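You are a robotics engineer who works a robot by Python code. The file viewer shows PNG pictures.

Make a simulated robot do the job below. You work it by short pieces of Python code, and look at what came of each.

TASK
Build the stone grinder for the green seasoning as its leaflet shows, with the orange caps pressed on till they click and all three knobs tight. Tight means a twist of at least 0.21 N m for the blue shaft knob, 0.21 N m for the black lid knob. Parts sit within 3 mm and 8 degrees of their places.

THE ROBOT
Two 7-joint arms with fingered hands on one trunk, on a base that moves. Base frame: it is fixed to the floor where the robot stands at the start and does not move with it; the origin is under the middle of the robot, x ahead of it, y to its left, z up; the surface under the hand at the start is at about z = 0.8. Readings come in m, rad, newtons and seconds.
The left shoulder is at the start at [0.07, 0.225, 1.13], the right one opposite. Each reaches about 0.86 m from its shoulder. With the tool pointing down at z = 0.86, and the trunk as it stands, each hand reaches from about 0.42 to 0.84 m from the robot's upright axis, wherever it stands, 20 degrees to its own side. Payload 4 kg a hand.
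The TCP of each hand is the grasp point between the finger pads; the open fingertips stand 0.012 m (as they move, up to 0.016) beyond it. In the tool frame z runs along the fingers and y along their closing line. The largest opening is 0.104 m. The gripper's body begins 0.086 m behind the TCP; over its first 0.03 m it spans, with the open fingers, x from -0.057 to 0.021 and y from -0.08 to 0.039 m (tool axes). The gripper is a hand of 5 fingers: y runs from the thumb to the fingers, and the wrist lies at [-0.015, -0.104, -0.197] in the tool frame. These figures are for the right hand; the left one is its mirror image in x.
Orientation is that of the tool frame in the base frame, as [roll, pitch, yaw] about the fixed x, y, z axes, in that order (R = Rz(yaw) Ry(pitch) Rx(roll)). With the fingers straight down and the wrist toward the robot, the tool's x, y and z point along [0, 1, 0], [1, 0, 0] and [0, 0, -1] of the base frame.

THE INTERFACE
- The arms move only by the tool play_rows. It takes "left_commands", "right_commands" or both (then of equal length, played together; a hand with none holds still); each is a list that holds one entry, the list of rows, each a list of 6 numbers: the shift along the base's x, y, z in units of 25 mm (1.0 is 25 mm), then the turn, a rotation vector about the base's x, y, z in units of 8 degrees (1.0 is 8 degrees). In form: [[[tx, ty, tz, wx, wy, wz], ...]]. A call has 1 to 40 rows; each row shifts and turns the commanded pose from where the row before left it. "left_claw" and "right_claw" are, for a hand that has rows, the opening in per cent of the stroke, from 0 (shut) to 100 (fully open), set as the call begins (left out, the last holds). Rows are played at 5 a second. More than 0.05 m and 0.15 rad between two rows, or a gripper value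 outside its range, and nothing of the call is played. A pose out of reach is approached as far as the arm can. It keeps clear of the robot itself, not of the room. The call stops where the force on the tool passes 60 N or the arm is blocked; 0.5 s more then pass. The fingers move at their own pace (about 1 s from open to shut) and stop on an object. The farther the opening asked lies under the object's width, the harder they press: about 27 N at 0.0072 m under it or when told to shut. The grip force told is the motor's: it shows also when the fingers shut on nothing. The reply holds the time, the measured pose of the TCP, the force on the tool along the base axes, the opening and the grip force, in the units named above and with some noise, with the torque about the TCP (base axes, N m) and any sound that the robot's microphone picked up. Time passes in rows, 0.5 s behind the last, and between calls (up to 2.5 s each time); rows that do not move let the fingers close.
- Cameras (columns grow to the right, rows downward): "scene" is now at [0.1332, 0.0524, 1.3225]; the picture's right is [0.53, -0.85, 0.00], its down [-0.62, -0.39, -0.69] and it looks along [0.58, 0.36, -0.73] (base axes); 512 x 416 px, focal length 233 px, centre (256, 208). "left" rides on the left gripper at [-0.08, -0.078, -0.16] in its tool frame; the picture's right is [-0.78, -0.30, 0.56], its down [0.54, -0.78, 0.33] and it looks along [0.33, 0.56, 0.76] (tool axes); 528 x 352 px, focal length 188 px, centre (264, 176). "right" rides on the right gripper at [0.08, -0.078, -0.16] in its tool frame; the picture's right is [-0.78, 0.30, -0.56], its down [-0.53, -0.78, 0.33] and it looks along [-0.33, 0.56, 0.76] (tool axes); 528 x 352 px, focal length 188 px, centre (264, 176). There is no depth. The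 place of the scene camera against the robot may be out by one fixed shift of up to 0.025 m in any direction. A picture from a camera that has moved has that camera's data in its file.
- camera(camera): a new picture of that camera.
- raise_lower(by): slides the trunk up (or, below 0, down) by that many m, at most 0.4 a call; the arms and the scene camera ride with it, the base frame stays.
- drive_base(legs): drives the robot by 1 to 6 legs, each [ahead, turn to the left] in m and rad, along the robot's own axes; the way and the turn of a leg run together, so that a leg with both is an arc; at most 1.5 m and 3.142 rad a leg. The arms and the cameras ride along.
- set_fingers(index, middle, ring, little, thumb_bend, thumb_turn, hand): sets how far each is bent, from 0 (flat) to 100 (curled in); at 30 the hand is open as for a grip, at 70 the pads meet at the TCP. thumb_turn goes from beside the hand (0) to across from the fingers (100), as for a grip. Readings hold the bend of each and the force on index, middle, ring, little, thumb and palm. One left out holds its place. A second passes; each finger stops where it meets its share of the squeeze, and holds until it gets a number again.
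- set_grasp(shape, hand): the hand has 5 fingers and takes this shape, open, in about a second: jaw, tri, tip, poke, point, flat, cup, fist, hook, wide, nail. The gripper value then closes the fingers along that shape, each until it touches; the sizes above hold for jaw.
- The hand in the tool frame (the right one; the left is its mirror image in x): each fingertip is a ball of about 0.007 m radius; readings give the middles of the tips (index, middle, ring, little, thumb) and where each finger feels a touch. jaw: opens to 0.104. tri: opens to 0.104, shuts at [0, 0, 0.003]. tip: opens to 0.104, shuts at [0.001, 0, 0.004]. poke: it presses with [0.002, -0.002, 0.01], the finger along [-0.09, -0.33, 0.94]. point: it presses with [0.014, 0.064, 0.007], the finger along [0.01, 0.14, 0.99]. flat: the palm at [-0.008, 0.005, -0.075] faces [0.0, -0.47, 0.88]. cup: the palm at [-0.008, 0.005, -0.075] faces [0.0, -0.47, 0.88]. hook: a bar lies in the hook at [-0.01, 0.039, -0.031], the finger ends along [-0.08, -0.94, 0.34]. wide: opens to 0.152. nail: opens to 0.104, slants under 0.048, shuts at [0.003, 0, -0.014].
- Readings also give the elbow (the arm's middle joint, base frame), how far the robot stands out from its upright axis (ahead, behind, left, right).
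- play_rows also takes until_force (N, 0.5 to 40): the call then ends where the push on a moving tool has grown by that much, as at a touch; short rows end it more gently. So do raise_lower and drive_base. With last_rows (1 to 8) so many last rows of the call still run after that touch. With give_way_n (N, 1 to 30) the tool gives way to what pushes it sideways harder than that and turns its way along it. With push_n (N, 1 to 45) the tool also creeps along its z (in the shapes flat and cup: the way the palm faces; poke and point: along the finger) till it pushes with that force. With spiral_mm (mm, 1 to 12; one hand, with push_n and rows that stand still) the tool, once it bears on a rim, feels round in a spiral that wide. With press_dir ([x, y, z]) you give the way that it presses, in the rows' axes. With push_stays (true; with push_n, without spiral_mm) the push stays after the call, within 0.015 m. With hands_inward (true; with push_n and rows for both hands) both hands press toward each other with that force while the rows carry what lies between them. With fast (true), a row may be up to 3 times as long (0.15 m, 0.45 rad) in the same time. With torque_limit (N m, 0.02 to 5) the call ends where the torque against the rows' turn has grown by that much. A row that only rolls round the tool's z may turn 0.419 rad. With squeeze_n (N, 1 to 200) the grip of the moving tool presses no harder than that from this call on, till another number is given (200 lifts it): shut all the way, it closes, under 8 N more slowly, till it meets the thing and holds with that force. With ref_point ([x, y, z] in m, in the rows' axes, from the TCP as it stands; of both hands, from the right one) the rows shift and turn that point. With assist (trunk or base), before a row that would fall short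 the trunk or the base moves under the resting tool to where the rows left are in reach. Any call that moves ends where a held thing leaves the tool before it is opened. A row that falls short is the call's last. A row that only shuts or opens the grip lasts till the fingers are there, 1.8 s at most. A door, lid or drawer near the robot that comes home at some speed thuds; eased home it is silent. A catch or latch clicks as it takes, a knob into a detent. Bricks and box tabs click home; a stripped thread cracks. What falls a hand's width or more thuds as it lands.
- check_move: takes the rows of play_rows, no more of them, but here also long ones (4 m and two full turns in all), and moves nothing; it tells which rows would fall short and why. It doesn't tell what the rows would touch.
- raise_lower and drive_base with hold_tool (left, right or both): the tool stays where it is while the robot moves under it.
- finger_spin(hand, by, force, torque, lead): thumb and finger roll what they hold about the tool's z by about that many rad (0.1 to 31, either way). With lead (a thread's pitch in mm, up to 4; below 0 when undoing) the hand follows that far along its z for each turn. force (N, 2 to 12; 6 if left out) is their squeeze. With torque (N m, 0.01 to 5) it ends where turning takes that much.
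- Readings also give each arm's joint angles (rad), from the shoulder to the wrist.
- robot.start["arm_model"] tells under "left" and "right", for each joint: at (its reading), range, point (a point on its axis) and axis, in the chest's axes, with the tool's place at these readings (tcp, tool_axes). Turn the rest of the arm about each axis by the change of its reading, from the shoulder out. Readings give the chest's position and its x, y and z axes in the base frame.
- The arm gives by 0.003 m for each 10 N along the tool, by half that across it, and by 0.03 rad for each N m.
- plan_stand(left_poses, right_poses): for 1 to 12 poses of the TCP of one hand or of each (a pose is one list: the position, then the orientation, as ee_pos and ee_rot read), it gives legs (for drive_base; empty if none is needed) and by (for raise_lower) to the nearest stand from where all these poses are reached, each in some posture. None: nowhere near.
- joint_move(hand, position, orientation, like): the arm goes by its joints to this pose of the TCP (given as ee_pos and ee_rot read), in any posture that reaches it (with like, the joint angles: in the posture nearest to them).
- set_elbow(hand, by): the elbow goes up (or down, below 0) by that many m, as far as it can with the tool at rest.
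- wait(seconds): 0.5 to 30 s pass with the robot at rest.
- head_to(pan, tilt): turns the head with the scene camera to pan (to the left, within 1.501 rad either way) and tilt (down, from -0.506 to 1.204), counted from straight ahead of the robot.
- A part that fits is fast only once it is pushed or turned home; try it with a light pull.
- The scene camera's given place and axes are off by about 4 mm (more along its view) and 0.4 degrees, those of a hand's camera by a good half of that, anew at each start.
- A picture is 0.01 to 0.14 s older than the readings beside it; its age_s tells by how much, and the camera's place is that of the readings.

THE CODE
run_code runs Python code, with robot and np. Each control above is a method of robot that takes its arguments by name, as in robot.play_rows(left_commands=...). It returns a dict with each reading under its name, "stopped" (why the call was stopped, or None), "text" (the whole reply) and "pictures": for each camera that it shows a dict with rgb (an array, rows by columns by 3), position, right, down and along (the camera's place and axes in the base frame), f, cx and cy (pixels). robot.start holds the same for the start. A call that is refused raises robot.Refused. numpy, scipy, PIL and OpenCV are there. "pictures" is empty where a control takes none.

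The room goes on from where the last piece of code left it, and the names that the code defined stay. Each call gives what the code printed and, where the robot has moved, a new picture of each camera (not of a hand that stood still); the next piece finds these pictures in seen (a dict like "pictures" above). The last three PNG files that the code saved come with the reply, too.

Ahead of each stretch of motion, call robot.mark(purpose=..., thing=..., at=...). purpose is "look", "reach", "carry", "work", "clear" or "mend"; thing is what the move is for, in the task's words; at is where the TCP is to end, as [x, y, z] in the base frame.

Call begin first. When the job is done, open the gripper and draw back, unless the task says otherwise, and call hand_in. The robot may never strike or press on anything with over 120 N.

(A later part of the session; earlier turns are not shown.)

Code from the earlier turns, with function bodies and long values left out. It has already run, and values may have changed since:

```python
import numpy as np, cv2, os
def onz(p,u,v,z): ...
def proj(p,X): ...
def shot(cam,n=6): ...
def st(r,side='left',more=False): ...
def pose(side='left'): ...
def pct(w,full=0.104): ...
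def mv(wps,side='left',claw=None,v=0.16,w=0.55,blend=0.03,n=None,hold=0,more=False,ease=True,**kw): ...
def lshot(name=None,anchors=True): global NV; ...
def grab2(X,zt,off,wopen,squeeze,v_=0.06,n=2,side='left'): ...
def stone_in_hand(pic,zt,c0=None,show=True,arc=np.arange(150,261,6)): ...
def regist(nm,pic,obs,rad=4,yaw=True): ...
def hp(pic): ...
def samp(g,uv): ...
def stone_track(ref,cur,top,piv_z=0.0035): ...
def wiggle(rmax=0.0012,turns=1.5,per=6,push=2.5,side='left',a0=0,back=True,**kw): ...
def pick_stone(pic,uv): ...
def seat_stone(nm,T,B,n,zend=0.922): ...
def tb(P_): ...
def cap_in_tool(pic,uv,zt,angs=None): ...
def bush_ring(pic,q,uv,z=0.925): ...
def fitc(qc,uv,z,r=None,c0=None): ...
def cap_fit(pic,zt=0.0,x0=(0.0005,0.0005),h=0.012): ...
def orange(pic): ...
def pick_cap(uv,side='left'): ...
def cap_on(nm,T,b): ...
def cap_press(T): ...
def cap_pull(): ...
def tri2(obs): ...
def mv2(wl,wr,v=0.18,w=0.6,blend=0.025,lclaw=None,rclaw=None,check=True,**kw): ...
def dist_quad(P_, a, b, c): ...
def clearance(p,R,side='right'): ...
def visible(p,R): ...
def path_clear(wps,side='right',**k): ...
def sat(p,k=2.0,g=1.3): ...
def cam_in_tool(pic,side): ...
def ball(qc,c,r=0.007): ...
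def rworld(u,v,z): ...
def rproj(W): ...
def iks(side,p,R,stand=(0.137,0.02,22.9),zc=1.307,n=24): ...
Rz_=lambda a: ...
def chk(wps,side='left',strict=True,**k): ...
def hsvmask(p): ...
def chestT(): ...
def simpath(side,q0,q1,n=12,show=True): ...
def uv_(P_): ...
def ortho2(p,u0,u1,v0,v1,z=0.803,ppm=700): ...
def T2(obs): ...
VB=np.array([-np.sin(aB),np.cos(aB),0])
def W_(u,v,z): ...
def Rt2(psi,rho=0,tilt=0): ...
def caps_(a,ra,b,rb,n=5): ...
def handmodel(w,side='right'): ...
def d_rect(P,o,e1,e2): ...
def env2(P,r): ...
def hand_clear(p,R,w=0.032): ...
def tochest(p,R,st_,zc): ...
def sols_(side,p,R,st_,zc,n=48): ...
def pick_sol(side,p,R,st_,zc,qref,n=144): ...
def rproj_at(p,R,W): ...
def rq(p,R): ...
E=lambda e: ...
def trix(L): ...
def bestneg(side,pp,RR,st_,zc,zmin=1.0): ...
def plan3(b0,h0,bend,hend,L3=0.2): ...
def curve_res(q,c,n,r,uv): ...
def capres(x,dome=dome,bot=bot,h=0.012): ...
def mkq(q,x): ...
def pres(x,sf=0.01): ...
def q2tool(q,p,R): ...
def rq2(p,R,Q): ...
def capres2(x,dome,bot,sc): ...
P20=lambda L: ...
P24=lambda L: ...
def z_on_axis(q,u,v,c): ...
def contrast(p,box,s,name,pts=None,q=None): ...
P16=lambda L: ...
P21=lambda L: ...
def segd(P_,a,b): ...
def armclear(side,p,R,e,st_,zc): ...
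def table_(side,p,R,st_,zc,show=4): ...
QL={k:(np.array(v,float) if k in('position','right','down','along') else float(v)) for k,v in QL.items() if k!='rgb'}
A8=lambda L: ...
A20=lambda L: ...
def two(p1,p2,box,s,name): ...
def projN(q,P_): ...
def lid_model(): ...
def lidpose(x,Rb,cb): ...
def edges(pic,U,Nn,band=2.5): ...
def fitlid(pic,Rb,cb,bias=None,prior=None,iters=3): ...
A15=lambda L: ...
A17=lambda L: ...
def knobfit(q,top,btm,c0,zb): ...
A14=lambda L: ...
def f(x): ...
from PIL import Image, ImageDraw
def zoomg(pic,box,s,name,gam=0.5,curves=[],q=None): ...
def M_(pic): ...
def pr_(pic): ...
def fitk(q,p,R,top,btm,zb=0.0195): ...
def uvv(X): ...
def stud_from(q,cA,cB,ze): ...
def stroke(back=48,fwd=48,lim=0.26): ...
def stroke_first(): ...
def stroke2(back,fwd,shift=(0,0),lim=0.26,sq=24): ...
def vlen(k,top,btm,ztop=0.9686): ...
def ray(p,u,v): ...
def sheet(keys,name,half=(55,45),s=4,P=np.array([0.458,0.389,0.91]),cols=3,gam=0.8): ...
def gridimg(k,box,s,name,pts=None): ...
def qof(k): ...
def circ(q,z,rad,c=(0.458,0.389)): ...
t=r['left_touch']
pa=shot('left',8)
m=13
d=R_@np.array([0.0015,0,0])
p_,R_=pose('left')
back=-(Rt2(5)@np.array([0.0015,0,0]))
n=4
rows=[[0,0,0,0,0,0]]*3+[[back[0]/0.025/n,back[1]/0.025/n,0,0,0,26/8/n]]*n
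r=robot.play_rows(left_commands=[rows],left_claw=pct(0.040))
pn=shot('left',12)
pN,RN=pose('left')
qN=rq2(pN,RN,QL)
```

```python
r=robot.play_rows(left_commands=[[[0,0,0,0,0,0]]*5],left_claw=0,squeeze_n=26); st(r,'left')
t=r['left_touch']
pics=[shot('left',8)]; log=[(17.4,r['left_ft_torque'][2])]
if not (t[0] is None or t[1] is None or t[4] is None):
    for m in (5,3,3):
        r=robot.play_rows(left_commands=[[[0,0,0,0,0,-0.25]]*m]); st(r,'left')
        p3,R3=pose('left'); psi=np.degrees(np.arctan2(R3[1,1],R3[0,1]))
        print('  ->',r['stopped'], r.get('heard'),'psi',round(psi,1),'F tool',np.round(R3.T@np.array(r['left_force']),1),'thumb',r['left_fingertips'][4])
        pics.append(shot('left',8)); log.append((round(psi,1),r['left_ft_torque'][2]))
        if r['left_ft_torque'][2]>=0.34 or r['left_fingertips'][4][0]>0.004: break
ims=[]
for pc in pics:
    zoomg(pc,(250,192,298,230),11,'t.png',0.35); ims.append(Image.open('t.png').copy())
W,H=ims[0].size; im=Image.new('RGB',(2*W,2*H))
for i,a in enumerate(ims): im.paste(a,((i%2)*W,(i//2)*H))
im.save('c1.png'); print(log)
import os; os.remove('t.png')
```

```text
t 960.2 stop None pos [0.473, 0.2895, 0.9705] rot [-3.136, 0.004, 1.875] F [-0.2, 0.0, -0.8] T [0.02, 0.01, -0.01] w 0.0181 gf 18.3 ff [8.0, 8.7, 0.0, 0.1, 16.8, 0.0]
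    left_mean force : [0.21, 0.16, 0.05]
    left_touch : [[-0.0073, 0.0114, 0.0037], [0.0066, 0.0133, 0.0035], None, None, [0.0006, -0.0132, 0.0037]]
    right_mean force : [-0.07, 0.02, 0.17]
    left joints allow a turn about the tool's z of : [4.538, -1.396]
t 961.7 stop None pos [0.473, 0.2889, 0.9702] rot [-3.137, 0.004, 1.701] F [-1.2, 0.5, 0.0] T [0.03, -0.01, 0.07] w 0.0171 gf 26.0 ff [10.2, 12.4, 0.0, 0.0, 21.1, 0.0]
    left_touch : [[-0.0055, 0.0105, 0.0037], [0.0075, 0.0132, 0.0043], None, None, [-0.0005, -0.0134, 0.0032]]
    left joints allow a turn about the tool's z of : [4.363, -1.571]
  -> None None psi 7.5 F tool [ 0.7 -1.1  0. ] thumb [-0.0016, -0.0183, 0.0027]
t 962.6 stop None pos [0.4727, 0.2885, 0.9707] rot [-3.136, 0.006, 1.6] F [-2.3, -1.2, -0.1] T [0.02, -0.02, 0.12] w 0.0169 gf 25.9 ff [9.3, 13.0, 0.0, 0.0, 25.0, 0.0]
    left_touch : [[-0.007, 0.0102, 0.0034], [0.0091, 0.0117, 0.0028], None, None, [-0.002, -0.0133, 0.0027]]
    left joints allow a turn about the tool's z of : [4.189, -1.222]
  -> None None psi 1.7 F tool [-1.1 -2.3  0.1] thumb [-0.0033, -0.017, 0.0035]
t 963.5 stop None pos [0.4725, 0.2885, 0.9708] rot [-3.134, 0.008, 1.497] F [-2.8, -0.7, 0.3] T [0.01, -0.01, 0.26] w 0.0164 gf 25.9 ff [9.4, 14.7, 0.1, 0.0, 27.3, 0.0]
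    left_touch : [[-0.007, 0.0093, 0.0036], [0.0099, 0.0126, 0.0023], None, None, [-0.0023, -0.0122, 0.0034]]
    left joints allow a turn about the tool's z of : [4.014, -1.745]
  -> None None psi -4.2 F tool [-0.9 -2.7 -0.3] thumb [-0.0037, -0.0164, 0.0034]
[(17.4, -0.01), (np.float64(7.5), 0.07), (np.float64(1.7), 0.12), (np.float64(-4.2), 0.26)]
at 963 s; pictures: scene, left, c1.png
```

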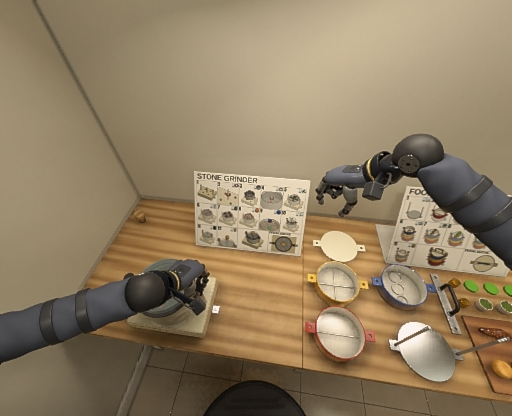

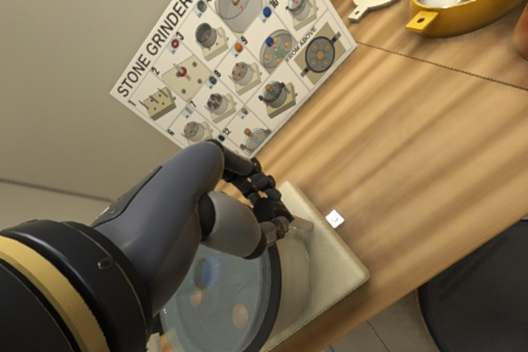

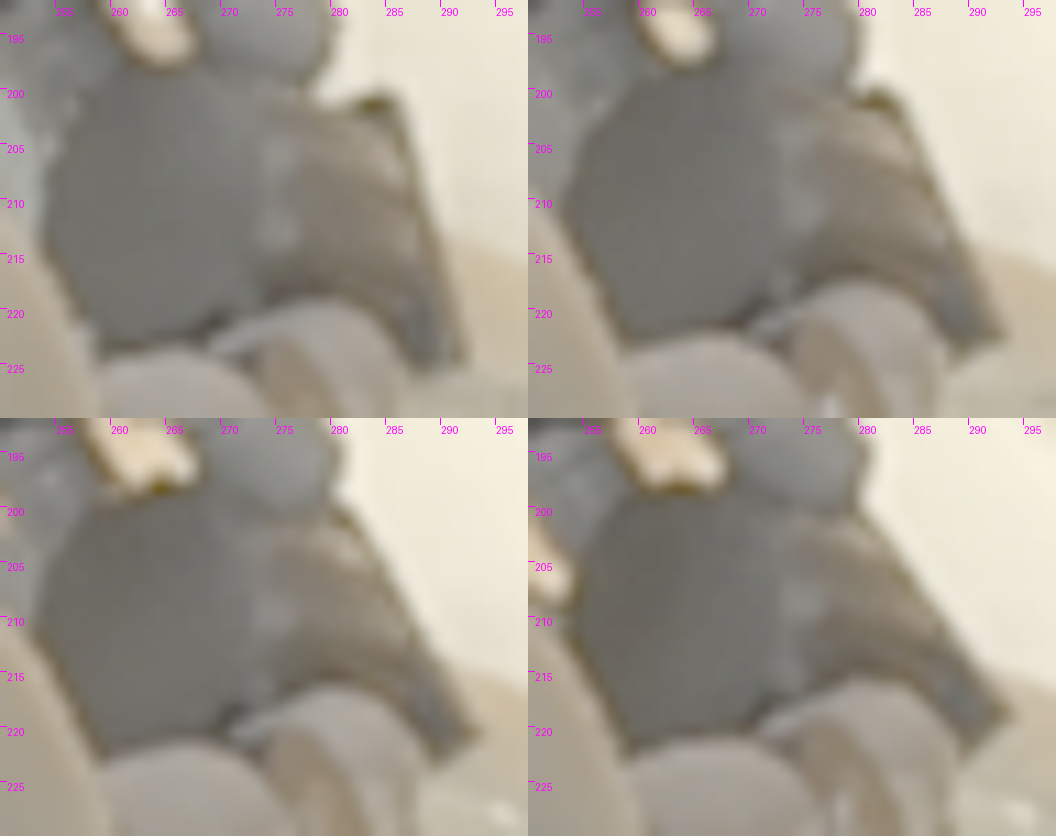

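```python
pics=[pics[-1]]
for m in (3,2,2):
    r=robot.play_rows(left_commands=[[[0,0,0,0,0,-0.25]]*m]); st(r,'left')
    p3,R3=pose('left'); psi=np.degrees(np.arctan2(R3[1,1],R3[0,1]))
    Ft=R3.T@np.array(r['left_force'])
    print('  ->',r['stopped'], r.get('heard'),'psi',round(psi,1),'F tool',np.round(Ft,1),'thumb',r['left_fingertips'][4])
    pics.append(shot('left',8)); log.append((round(psi,1),r['left_ft_torque'][2]))
    if r['left_ft_torque'][2]>=0.42 or r['left_ft_torque'][2]<log[-2][1]-0.06 or abs(Ft[0])>7: break
ims=[]
for pc in pics:
    zoomg(pc,(250,192,298,230),11,'t.png',0.35); ims.append(Image.open('t.png').copy())
W,H=ims[0].size; im=Image.new('RGB',(2*W,2*H))
for i,a in enumerate(ims): im.paste(a,((i%2)*W,(i//2)*H))
im.save('c1.png'); print(log); os.remove('t.png')
```

```text
t 964.5 stop None pos [0.4731, 0.2881, 0.9718] rot [-3.135, 0.01, 1.392] F [0.5, -2.5, 1.7] T [0.09, -0.13, 0.06] w 0.014 gf 26.0 ff [9.4, 14.2, 0.0, 0.0, 18.6, 0.0]
    left_touch : [[-0.0063, 0.0087, 0.0036], [0.0061, 0.0116, 0.0042], None, None, [-0.0058, -0.0106, 0.0022]]
    left joints allow a turn about the tool's z of : [4.014, -1.92]
  -> None None psi -10.2 F tool [-2.4  0.9 -1.7] thumb [-0.0068, -0.0137, 0.0025]
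[(17.4, -0.01), (np.float64(7.5), 0.07), (np.float64(1.7), 0.12), (np.float64(-4.2), 0.26), (np.float64(-10.2), 0.06)]
at 964 s; pictures: scene, left, c1.png
```

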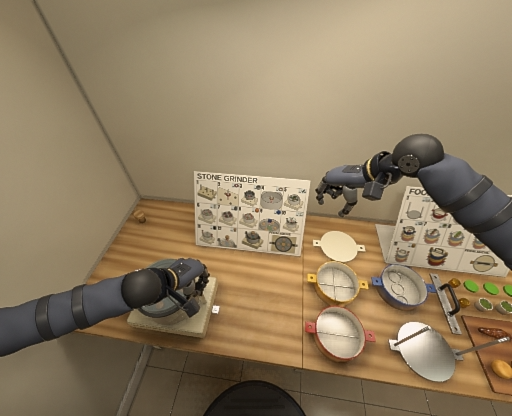

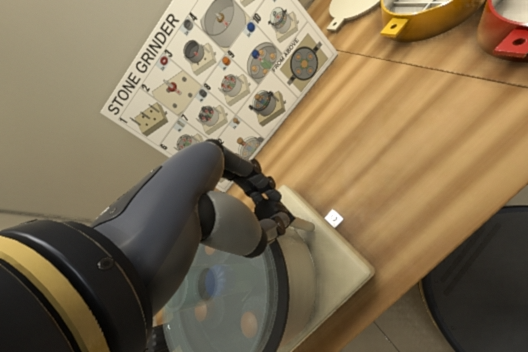

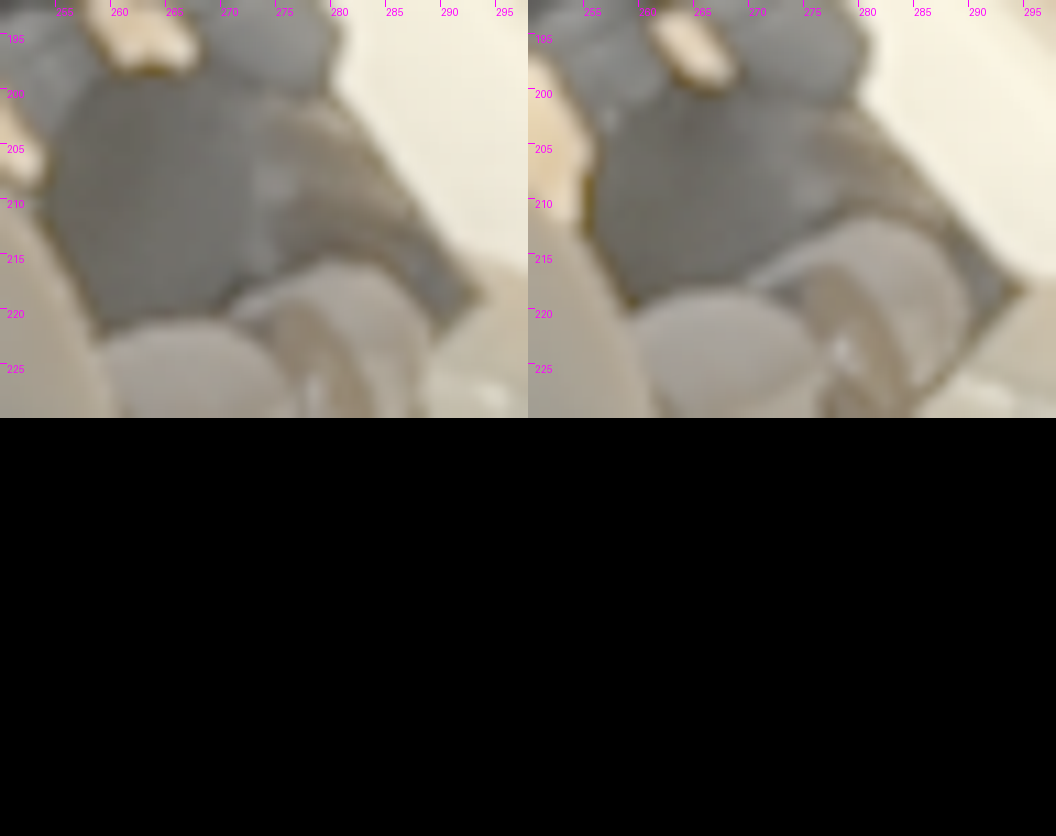

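```python
pn_old=pn
robot.mark(purpose='clear',thing='black lid knob (right post)',at=[0.473,0.289,0.971])
n=4
rows=[[0,0,0,0,0,0]]*3+[[0,0,0,0,0,27.6/8/n]]*n
r=robot.play_rows(left_commands=[rows],left_claw=pct(0.040)); st(r,'left',True)
pn=shot('left',12); pN2,RN2=pose('left'); qN2=rq2(pN2,RN2,QL)
print(np.degrees(np.arctan2(RN2[1,1],RN2[0,1])),np.degrees(np.arctan2(RN[1,1],RN[0,1])))
zoomg(pn_old,(250,192,298,236),20,'c1.png',0.35)
zoomg(pn,(250,192,298,236),20,'c2.png',0.35)
```

```text
t 967.9 stop None pos [0.4942, 0.294, 0.9815] rot [3.123, 0.012, 1.873] F [32.6, 5.6, 11.9] T [-0.03, 0.02, 0.06] w 0.0372 gf 0.0 ff [0.1, 0.0, 0.1, 0.0, 32.6, 0.0]
    left_touch : [None, None, None, None, [-0.0027, -0.0084, 0.0017]]
    left joints allow a turn about the tool's z of : [4.538, -1.396]
   q [0.401, 0.775, -1.11, 2.107, 0.063, -1.3, 1.251] elbow [0.1689, 0.5031, 1.1964] chest [0.1303, 0.0278, 1.4213] 
   bend [55.0, 55.0, 95.0, 96.0, 68.0, 100.0] tips [[-0.0092, 0.0268, 0.0036], [0.0087, 0.027, 0.0042], [0.0251, -0.0072, -0.0563], [0.0352, -0.0083, -0.0618], [-0.0067, -0.0031, -0.0027]]
17.3277795611421 17.425431567141334
at 968 s; pictures: scene, right, left, c1.png, c2.png
```

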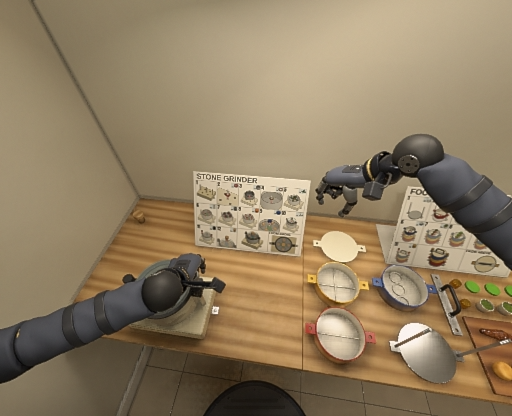

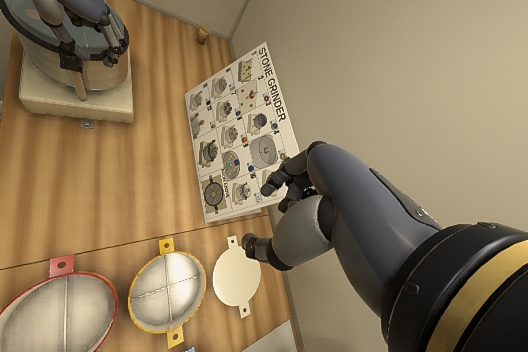

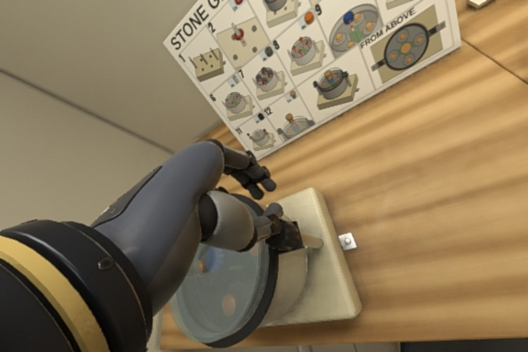

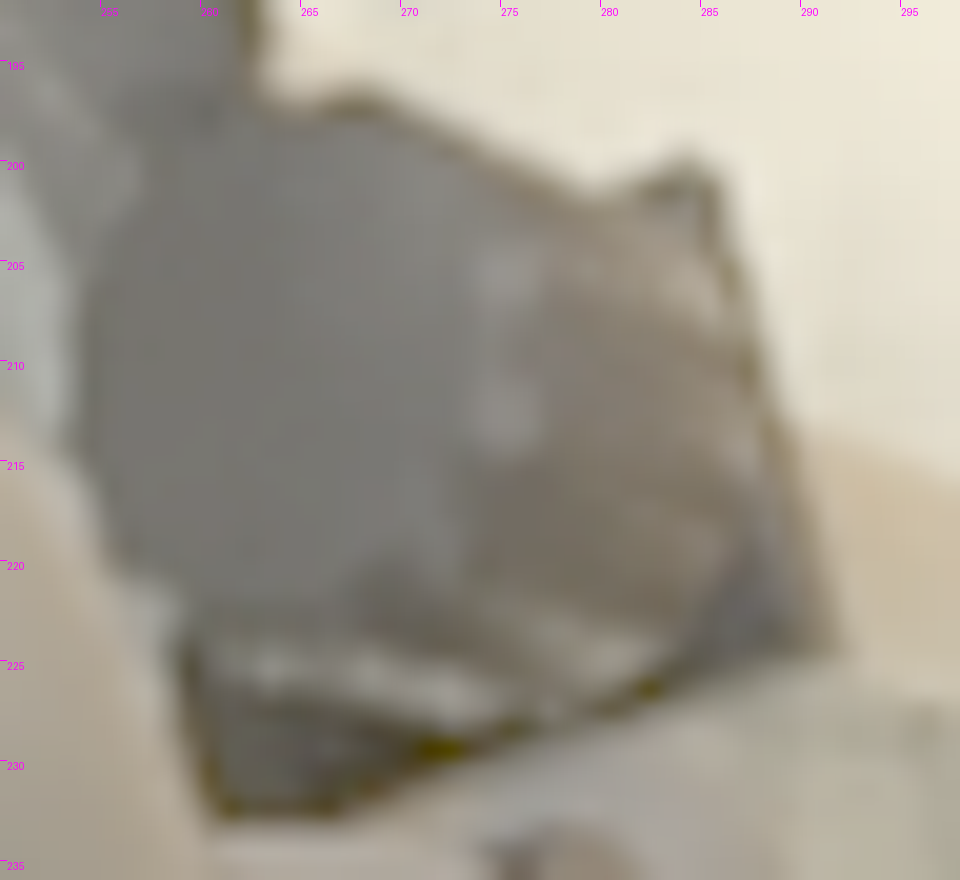

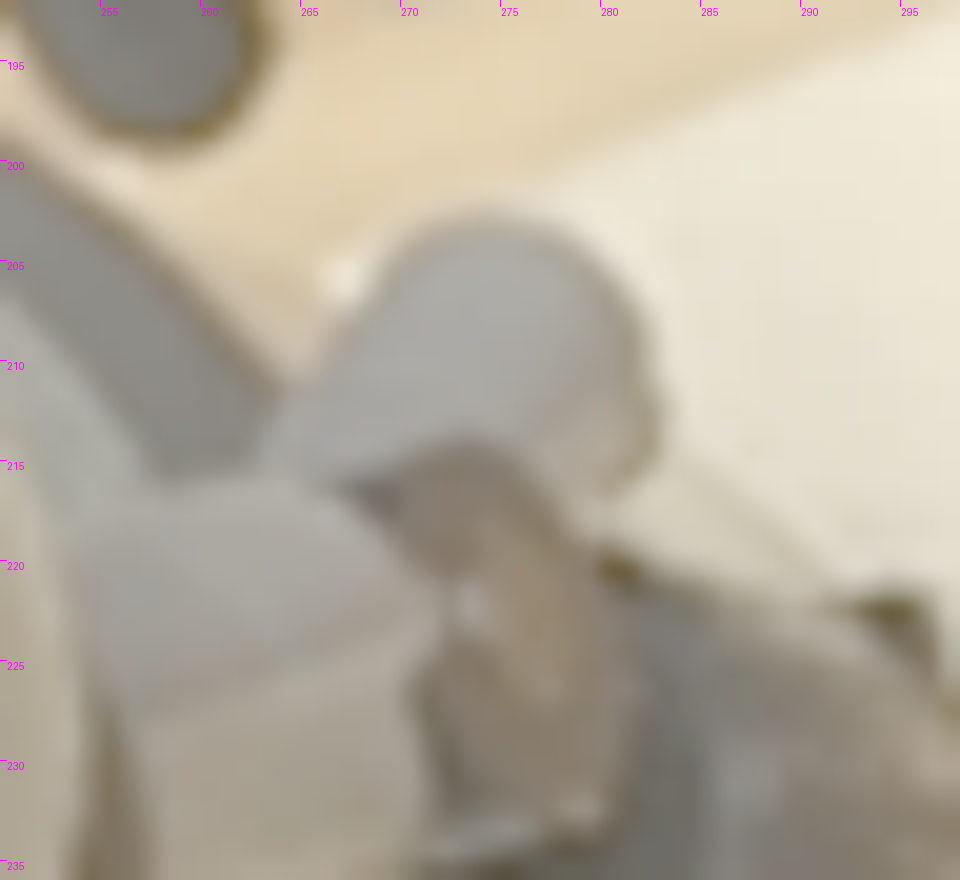

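```python
robot.mark(purpose='mend',thing='free the thumb from the black lid knob',at=[0.495,0.296,1.0])
f=RN2@np.array([0,1.,0]); f[2]=0
rows=[[f[0]*a/0.025,f[1]*a/0.025,b/0.025,0,0,0] for a,b in ((0.008,0.004),(0.008,0.005),(0.006,0.006),(0.004,0.007),(0.0,0.007))]
r=robot.play_rows(left_commands=[rows]); st(r,'left',True)
print(r.get('heard'))
nm,pic=lshot()
pU,RU=pose('left'); qU=rq2(pU,RU,QL)
c=proj(qU,np.array([0.4735,0.289,0.965])); print(c)
zoomg(pic,(int(c[0])-28,int(c[1])-25,int(c[0])+28,int(c[1])+25),17,'c1.png',0.4)
```

```text
t 969.4 stop None pos [0.5008, 0.2988, 0.9998] rot [-3.132, 0.004, 1.869] F [-0.1, 0.0, -1.6] T [0.0, -0.02, 0.0] w 0.0458 gf 0.0 ff [0.0, 0.0, 0.1, 0.0, 0.1, 0.0]
    left joints allow a turn about the tool's z of : [4.363, -0.873]
   q [0.466, 0.773, -1.101, 2.112, 0.162, -1.344, 1.211] elbow [0.1782, 0.5078, 1.2024] chest [0.125, 0.0282, 1.4215] 
   bend [55.0, 55.0, 95.0, 96.0, 50.0, 99.0] tips [[-0.0092, 0.0268, 0.0036], [0.0087, 0.027, 0.0042], [0.0251, -0.0072, -0.0563], [0.0352, -0.0083, -0.0618], [-0.0031, -0.0321, 0.0032]]
None
[295.0421 241.5496]
at 969 s; pictures: scene, right, left, c1.png
```

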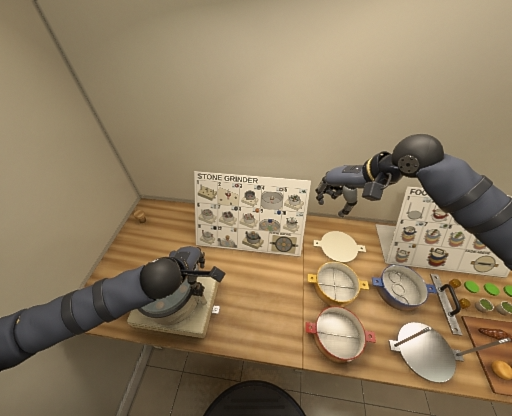

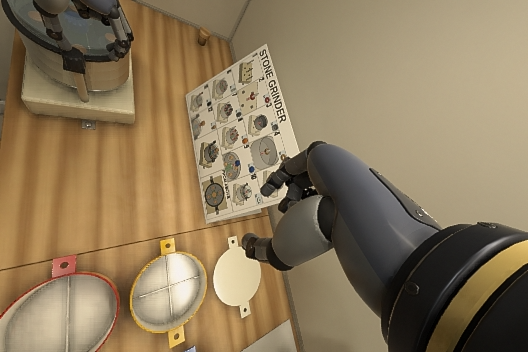

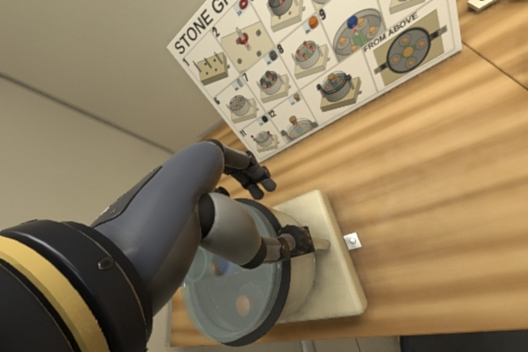

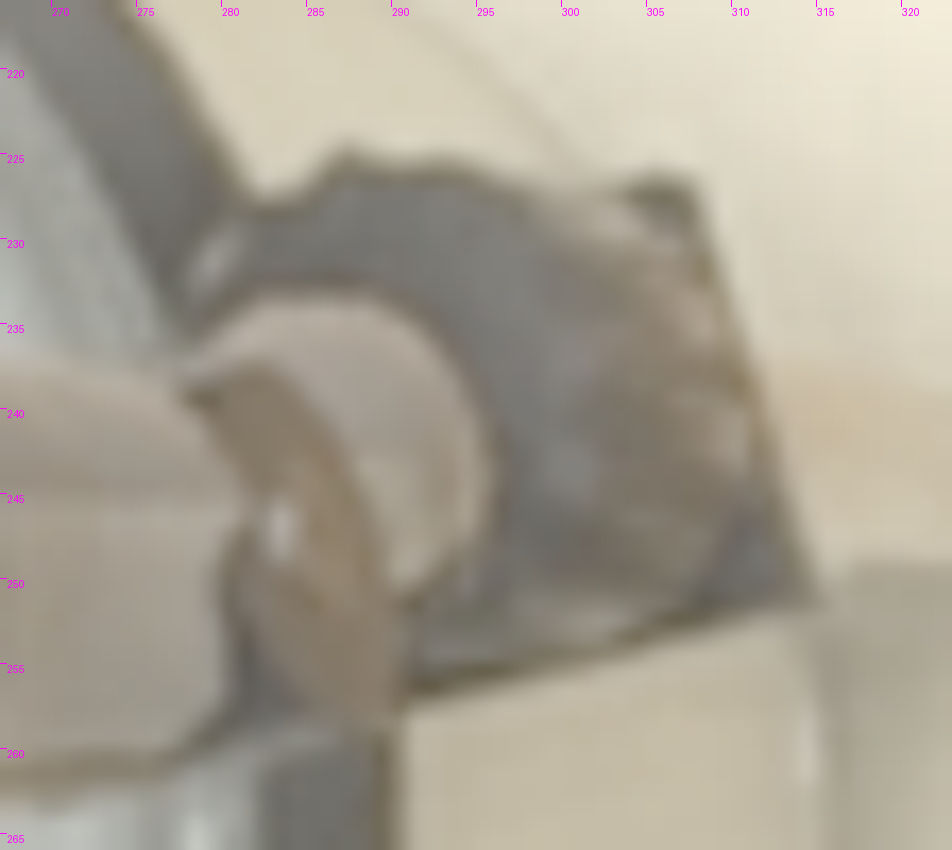

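```python
picU=shot('left',12)
def phase(q,cA,cB,ribs,ze=0.953,zt=0.9758):
    a=onz(q,cA[0],cA[1],ze); b=onz(q,cB[0],cB[1],ze)
    c=(a+b)/2+0.0140*np.asarray(VB)
    out=[]
    for uv in ribs:
        X=onz(q,uv[0],uv[1],zt); d=X-c
        out.append((round(float(np.degrees(np.arctan2(d[1],d[0]))),1),round(float(np.degrees(np.arctan2(d[1],d[0]))%30),1),round(float(np.linalg.norm(d[:2])),4)))
    return np.round(c,4),out
print(phase(qN,(284.6,199.6),(292.2,224.8),[(275.3,205.5),(275.2,212.7),(268.3,196.6),(255.8,220.8),(253.3,214)]))
print(phase(qU,(307.6,225.8),(315.6,251.8),[(300.7,237),(300,243.5),(287.2,224.4),(293.7,225)]))
zoomg(picU,(270,218,320,262),20,'c1.png',0.35)
pr=shot('right',12)
zoomg(pr,(30,20,130,135),9,'c2.png',0.7)
```

```text
(array([0.4713, 0.2887, 0.953 ]), [(-70.9, 19.1, 0.0126), (-103.6, 16.4, 0.0115), (-18.1, 11.9, 0.0154), (120.4, 0.4, 0.0131), (87.5, 27.5, 0.0141)])
(array([0.4739, 0.2889, 0.953 ]), [(-79.9, 10.1, 0.0116), (-111.4, 8.6, 0.0105), (5.8, 5.8, 0.0164), (-21.1, 8.9, 0.0156)])
at 969 s; pictures: c1.png, c2.png
```

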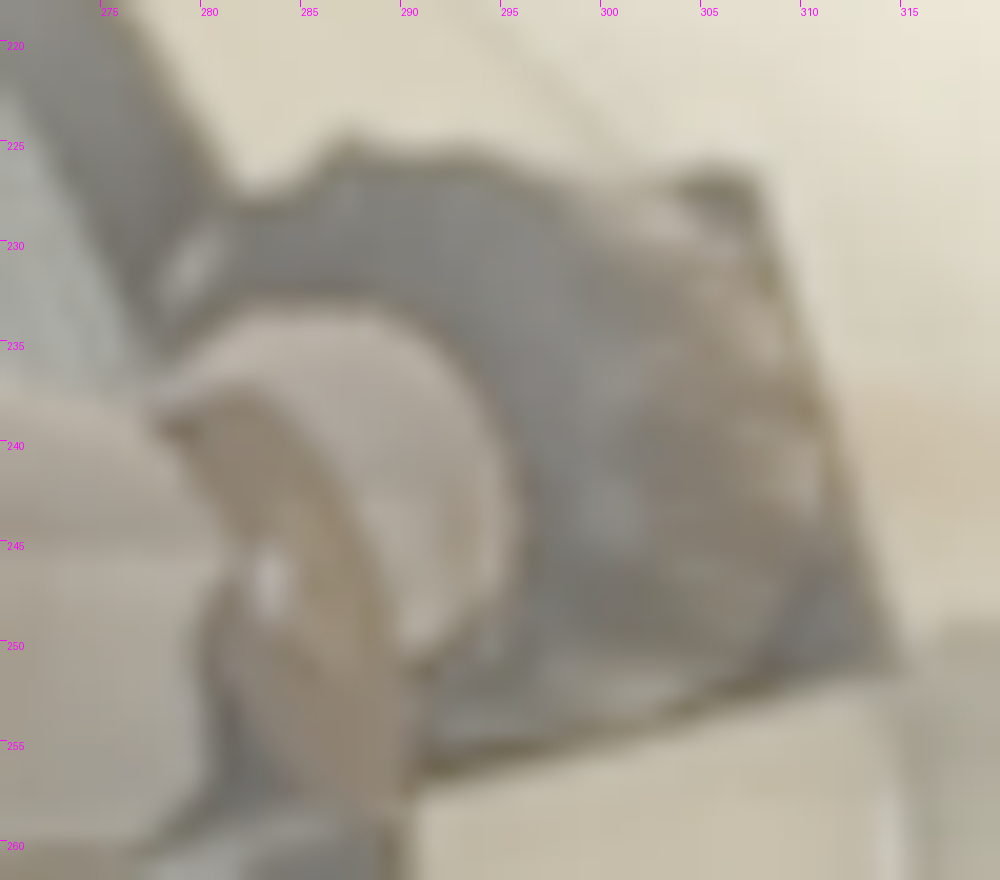

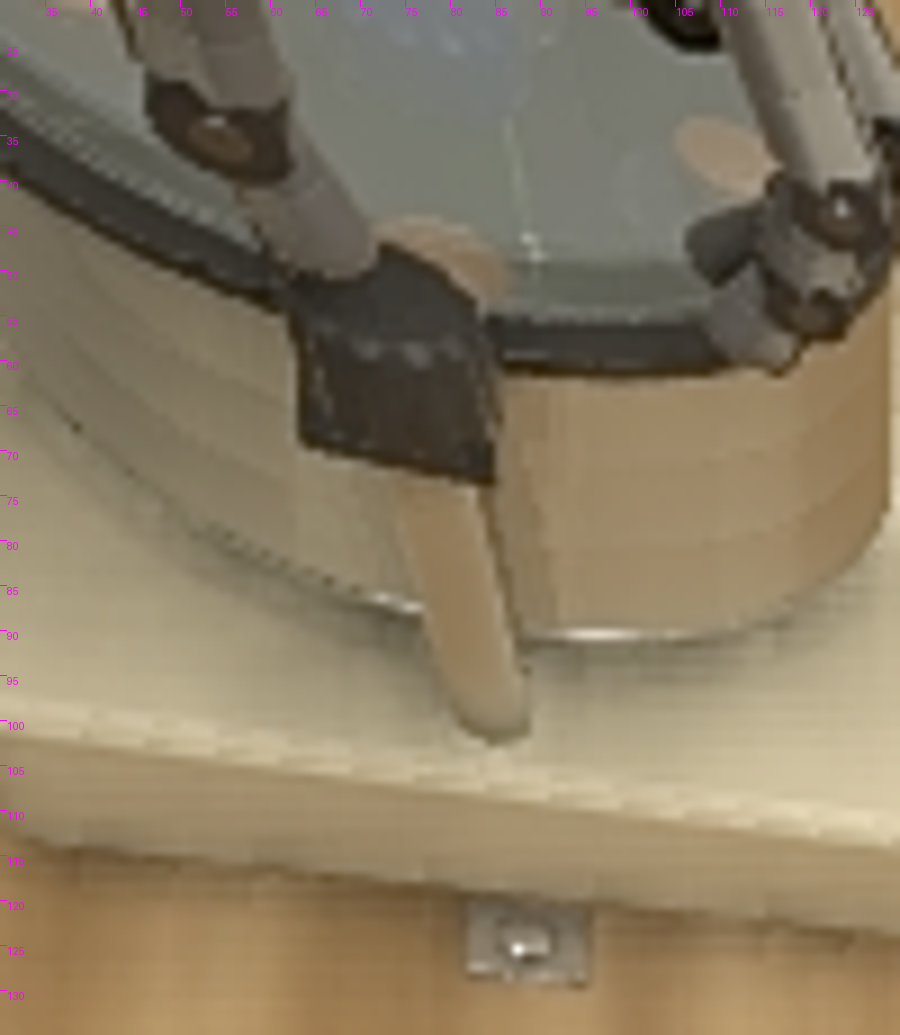

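```python
robot.mark(purpose='mend',thing='black lid knob (right post): prove it tight after the slip',at=[0.4753,0.290,0.971])
R17=Rt2(18)
w=[(np.array([0.4753,0.290,0.997]),R17),(np.array([0.4753,0.290,0.971]),R17)]
r=mv(w,'left',claw=pct(0.041),v=0.04,blend=0.008,until_force=4,more=True)
pn=shot('left',12); pN3,RN3=pose('left'); qN3=rq2(pN3,RN3,QL)
zoomg(pn,(245,180,298,240),15,'c2.png',0.4)
```

```text
t 971.9 stop None pos [0.472, 0.2888, 0.9715] rot [-3.141, 0.004, 1.882] F [0.0, -0.5, 0.5] T [0.01, 0.0, 0.01] w 0.0407 gf 0.1 ff [0.0, 0.1, 0.1, 0.1, 0.0, 0.1]
    left joints allow a turn about the tool's z of : [4.538, -1.396]
   q [0.37, 0.773, -1.131, 2.114, 0.037, -1.318, 1.276] elbow [0.163, 0.4994, 1.1907] chest [0.1231, 0.0289, 1.4224] 
   bend [54.0, 54.0, 95.0, 96.0, 55.0, 100.0] tips [[-0.0083, 0.027, 0.0045], [0.009, 0.0282, 0.0038], [0.0251, -0.0072, -0.0563], [0.0352, -0.0083, -0.0618], [0.0, -0.0281, 0.0028]]
   err mm [-3.3 -1.2  0.5] deg [-0.23 -0.04 -0.17]
at 972 s; pictures: scene, left, c2.png
```

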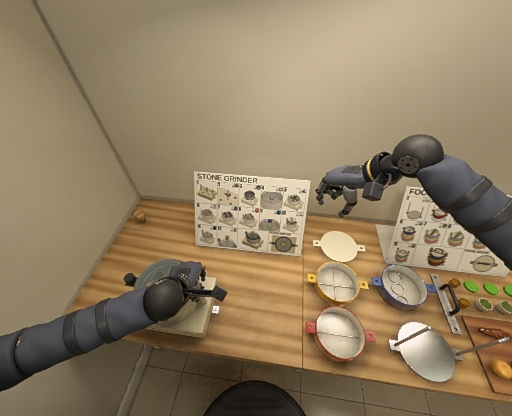

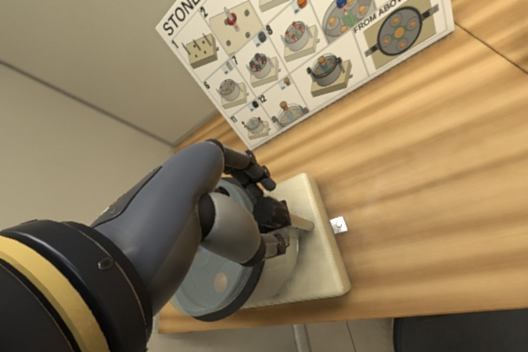

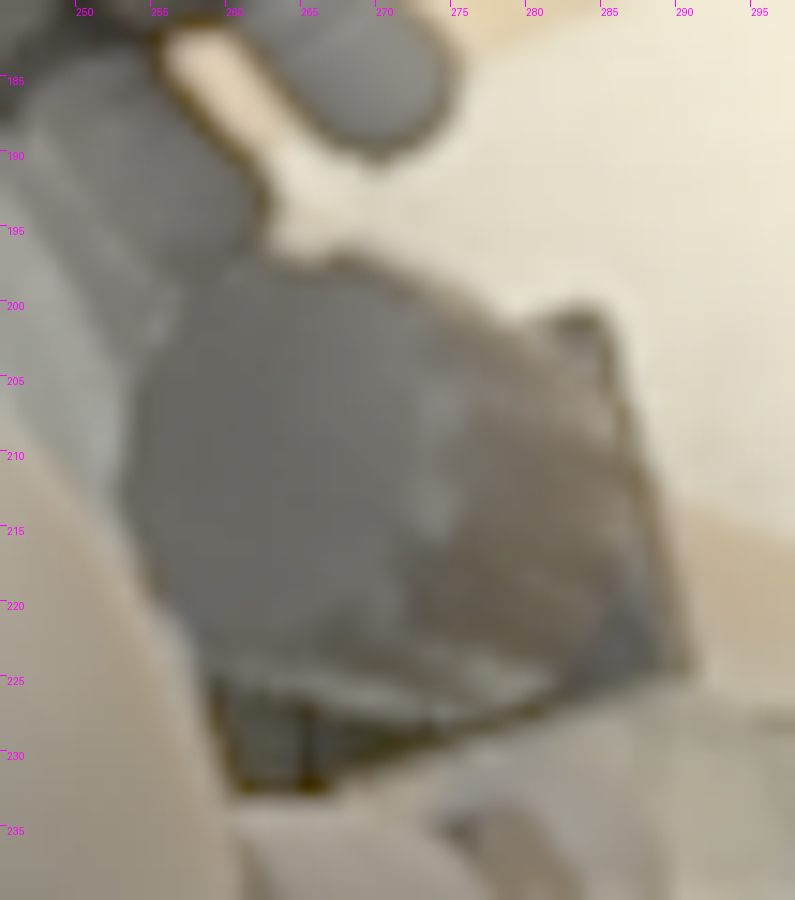

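```python
def centre_shift(q,p,R,px_now,px_want=(266,211),zt=0.976):
    a=onz(q,px_now[0],px_now[1],zt); b=onz(q,px_want[0],px_want[1],zt)
    return a-b
d=centre_shift(qN3,pN3,RN3,(264,210.6),(265.9,210.8)); print(d,RN3.T@d)
def prove(d,steps=((11,0.0013),(4,0.0012),(3,0.001)),goal=0.33):
    r=robot.play_rows(left_commands=[[[d[0]/0.025,d[1]/0.025,0,0,0,0],[0,0,0,0,0,0]]]); st(r,'left')
    r=robot.play_rows(left_commands=[[[0,0,0,0,0,0]]*5],left_claw=0,squeeze_n=25); st(r,'left')
    t=r['left_touch']; pics=[shot('left',4)]; log=[r['left_ft_torque'][2]]; tot=np.zeros(3); ang=0
    if not (t[0] is None or t[1] is None or t[4] is None):
        for m,sx in steps:
            p_,R_=pose('left'); dd=R_@np.array([sx,0,0])
            r=robot.play_rows(left_commands=[[[dd[0]/0.025/m,dd[1]/0.025/m,0,0,0,-0.25]]*m],torque_limit=max(0.08,0.42-max(0,log[-1]))); st(r,'left')
            p3,R3=pose('left'); Ft=R3.T@np.array(r['left_force']); th=r['left_fingertips'][4]
            print('  ->',r['stopped'], r.get('heard'),'psi',round(np.degrees(np.arctan2(R3[1,1],R3[0,1])),1),'F tool',np.round(Ft,1),'thumb',th)
            pics.append(shot('left',4)); log.append(r['left_ft_torque'][2])
            if r['stopped'] or log[-1]>=goal or log[-1]<log[-2]-0.06 or abs(th[0])>0.0042: break
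    r=robot.play_rows(left_commands=[[[0,0,0,0,0,0]]*2],left_claw=pct(0.042)); st(r,'left',True)
    pics.append(shot('left',8))
    ims=[]
    for pc in pics:
        zoomg(pc,(250,192,298,230),9,'t.png',0.35); ims.append(Image.open('t.png').copy())
    W,H=ims[0].size; im=Image.new('RGB',(3*W,2*H))
    for i,a in enumerate(ims): im.paste(a,((i%3)*W,(i//3)*H))
    im.save('c1.png'); print(log); os.remove('t.png')
    return r
r=prove(d)
```

```text
[0.0006 0.0022 0.    ] [ 0.0019  0.0012 -0.    ]
t 972.4 stop None pos [0.4737, 0.2903, 0.9716] rot [-3.141, 0.003, 1.885] F [-0.4, 0.7, -0.4] T [0.01, 0.02, 0.02] w 0.0407 gf 0.1 ff [0.0, 0.0, 0.1, 0.0, 0.0, 0.0]
    left joints allow a turn about the tool's z of : [4.538, -1.396]
t 974.5 stop None pos [0.4735, 0.2901, 0.9714] rot [3.141, 0.007, 1.883] F [-0.5, -0.5, -0.2] T [0.02, -0.08, -0.02] w 0.0205 gf 17.3 ff [7.4, 7.9, 0.0, 0.0, 10.4, 0.1]
    left_mean force : [0.05, 0.26, 0.07]
    left_touch : [[-0.006, 0.0113, 0.0039], [0.0057, 0.012, 0.0041], None, None, [-0.0006, -0.0126, 0.0019]]
    right_mean force : [-0.13, -0.02, 0.01]
    left joints allow a turn about the tool's z of : [4.538, -1.396]
t 977.3 stop None pos [0.4734, 0.2956, 0.9713] rot [3.135, -0.002, 1.505] F [-0.6, 4.1, -0.3] T [0.12, -0.17, 0.16] w 0.0179 gf 25.4 ff [12.5, 21.4, 0.0, 0.1, 12.2, 0.0]
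    left_touch : [[-0.008, 0.0133, 0.0041], [0.0054, 0.0105, 0.0076], None, None, [-0.0062, -0.0128, 0.0025]]
    left joints allow a turn about the tool's z of : [4.189, -1.396]
  -> None None psi -3.8 F tool [ 4.1 -0.9  0.3] thumb [-0.0084, -0.0174, 0.0021]
t 978.8 stop None pos [0.4736, 0.2921, 0.971] rot [3.14, 0.003, 1.499] F [0.7, 0.2, 0.3] T [-0.03, -0.03, 0.0] w 0.0428 gf 0.1 ff [0.0, 0.0, 0.0, 0.0, 0.0, 0.1]
    left_mean force : [0.11, 1.39, 0.37]
    right_mean force : [0.15, -0.09, -0.09]
    left joints allow a turn about the tool's z of : [4.189, -1.396]
   q [0.475, 0.913, -1.213, 2.1, 0.223, -0.984, 0.976] elbow [0.156, 0.5313, 1.2305] chest [0.1232, 0.0276, 1.4217] 
   bend [54.0, 54.0, 95.0, 96.0, 53.0, 100.0] tips [[-0.0088, 0.0277, 0.0035], [0.0086, 0.0292, 0.0039], [0.0252, -0.0069, -0.0561], [0.0374, -0.008, -0.0621], [-0.0009, -0.0278, 0.0033]]
[-0.02, 0.16]
at 979 s; pictures: scene, left, c1.png
```

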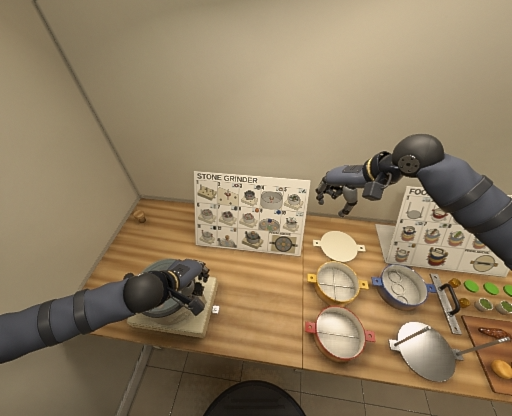

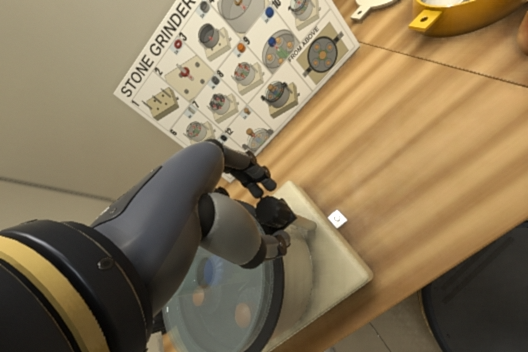

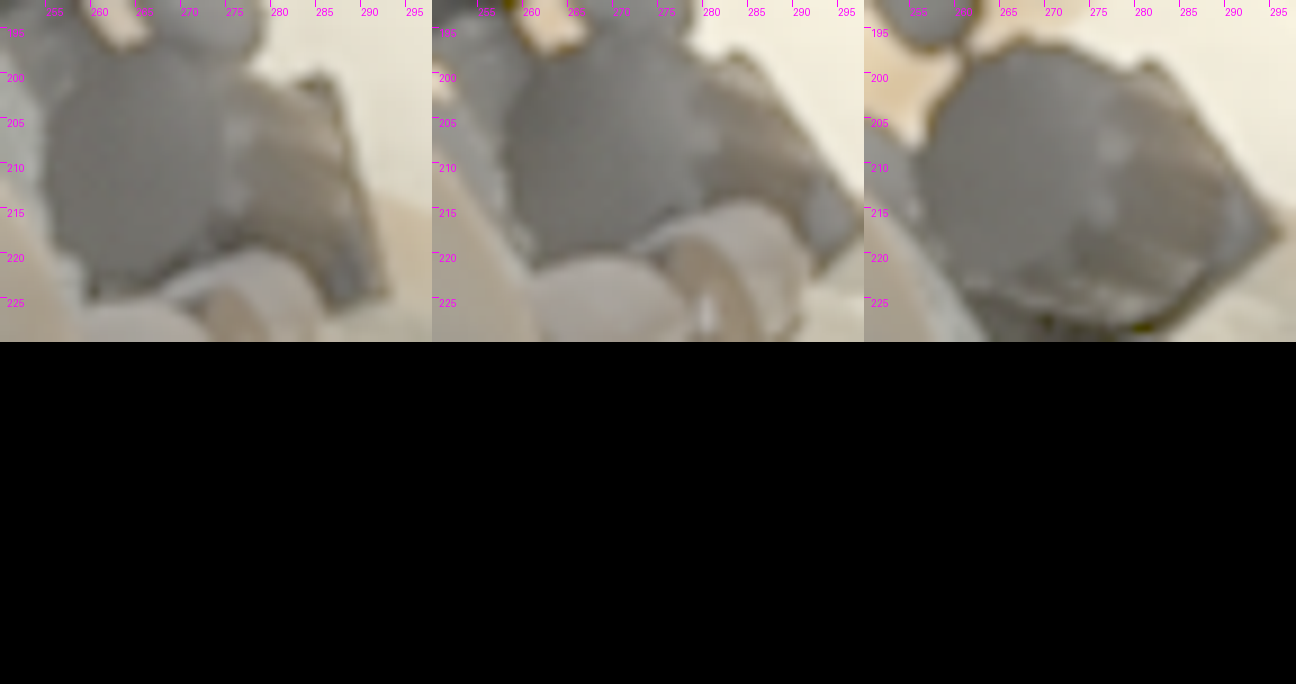

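```python
robot.mark(purpose='reach',thing='black lid knob (left post): retighten after the lid settled',at=[0.445,0.4915,0.971])
p_,R_=pose('left')
R38=Rt2(38)
w=[(np.array([p_[0],p_[1],1.01]),R_),(np.array([0.462,0.36,1.05]),Rt2(10)),(np.array([0.446,0.485,1.04]),R38),(np.array([0.445,0.4915,0.997]),R38)]
chk(w,'left',v=0.14,blend=0.025)
r=mv(w,'left',claw=pct(0.041),v=0.14,blend=0.025,more=True)
nm,pic=lshot()
pL1,RL1=pose('left'); qL1=rq2(pL1,RL1,QL)
zoomg(shot('left',12),(258,190,312,238),18,'c1.png',0.35)
```

```text
13 rows; every row is in reach
t 981.8 stop None pos [0.4453, 0.4919, 0.9964] rot [-3.14, 0.001, 2.235] F [-0.3, -0.6, 0.3] T [-0.01, 0.01, 0.04] w 0.0421 gf 0.1 ff [0.0, 0.0, 0.0, 0.1, 0.1, 0.0]
    left joints allow a turn about the tool's z of : [0.698, -1.92]
   q [0.375, 1.227, -1.0, 2.056, 0.286, -1.08, 1.485] elbow [0.0962, 0.5734, 1.3075] chest [0.1232, 0.0279, 1.4219] 
   bend [54.0, 54.0, 95.0, 96.0, 53.0, 100.0] tips [[-0.0088, 0.0277, 0.0035], [0.0088, 0.0279, 0.004], [0.0252, -0.0069, -0.0561], [0.0374, -0.008, -0.0621], [-0.0004, -0.0293, 0.0032]]
   err mm [ 0.3  0.4 -0.6] deg [-0.1   0.04  0.06]
at 982 s; pictures: scene, left, c1.png
```

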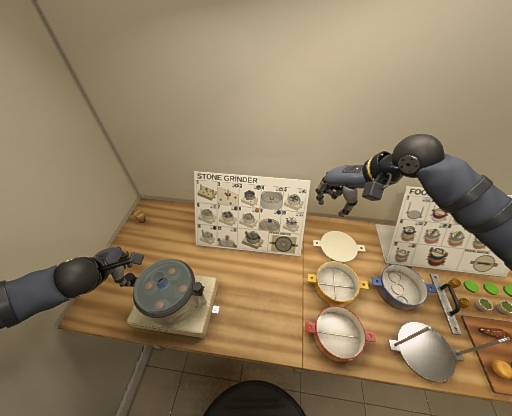

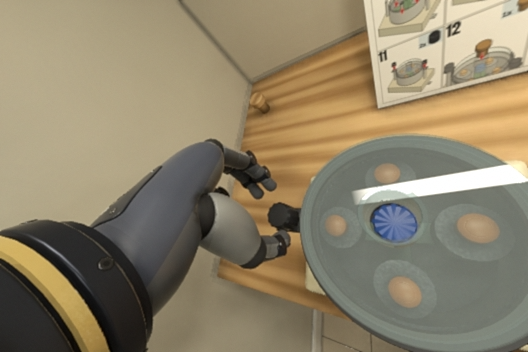

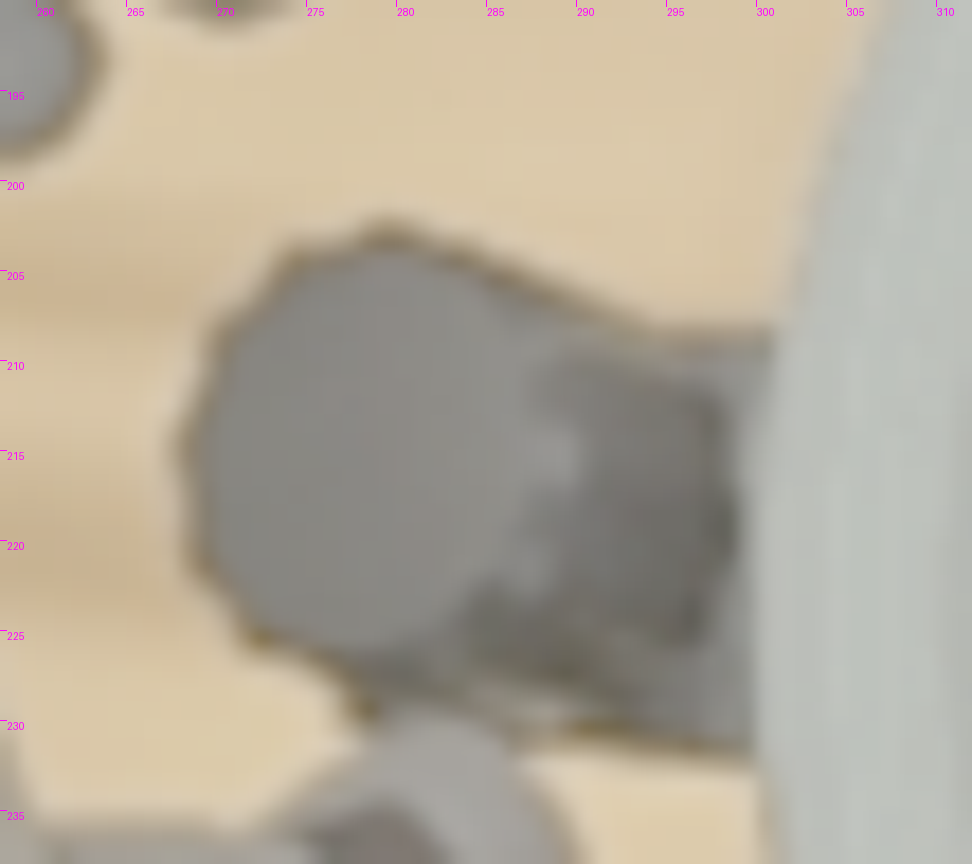

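```python
def ribang(q,R,c,ribs,zt=0.976):
    C=onz(q,c[0],c[1],zt); out=[]
    for uv in ribs:
        d=onz(q,uv[0],uv[1],zt)-C; 
        out.append(round(float((np.degrees(np.arctan2(d[1],d[0]))-np.degrees(np.arctan2(R[1,1],R[0,1])))%30),1))
    return C,out
print('good R grip',ribang(qN,RN,(266,211),[(276.3,205.5),(276.3,212.5)]))
CL,angs=ribang(qL1,RL1,(278.7,215.1),[(289,215.3),(287.2,221.5),(279.5,202),(273.5,203.5),(269.6,208),(267.5,215),(268.2,221),(271.7,226)]); print('L now',CL,angs)
```

```text
good R grip (array([0.4721, 0.2874, 0.976 ]), [27.1, 25.0])
L now [0.4457 0.4909 0.976 ] [1.5, 0.8, 2.9, 3.4, 29.9, 2.0, 29.2, 28.8]
at 982 s; pictures: none, as the robot has not moved
```

```python
for z in (0.960,0.9655): X=onz(qL1,299,218,z); print(z,np.linalg.norm(X[:2]-np.array([0.4588,0.3895])))
R43=Rt2(43)
tg=np.array([CL[0],CL[1],0])+R43@np.array([0.0005,0.0,0])
w=[(np.array([tg[0],tg[1],0.988]),R43),(np.array([tg[0],tg[1],0.9715]),R43)]
r=mv(w,'left',claw=pct(0.038),v=0.025,blend=0.004,until_force=3,more=True)
pn=shot('left',12); pL2,RL2=pose('left'); qL2=rq2(pL2,RL2,QL)
zoomg(pn,(245,180,298,240),15,'c2.png',0.4)
```

```text
0.96 0.08591784819195798
0.9655 0.08337276731041336
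t 983.6 stop None pos [0.4458, 0.4913, 0.9719] rot [-3.141, -0.003, 2.315] F [0.7, 0.1, 0.0] T [0.01, 0.0, 0.03] w 0.0362 gf 0.0 ff [0.0, 0.0, 0.0, 0.1, 0.1, 0.0]
    left joints allow a turn about the tool's z of : [0.873, -1.92]
   q [0.375, 1.162, -1.038, 1.998, 0.227, -1.126, 1.573] elbow [0.1073, 0.5652, 1.2875] chest [0.1233, 0.0278, 1.4217] 
   bend [56.0, 55.0, 95.0, 96.0, 56.0, 100.0] tips [[-0.0077, 0.0257, 0.0043], [0.0092, 0.026, 0.0039], [0.0252, -0.0071, -0.0549], [0.0352, -0.008, -0.0619], [0.001, -0.0277, 0.0028]]
   err mm [0.5 0.1 0.4] deg [ 0.1   0.14 -0.36]
at 984 s; pictures: scene, left, c2.png
```

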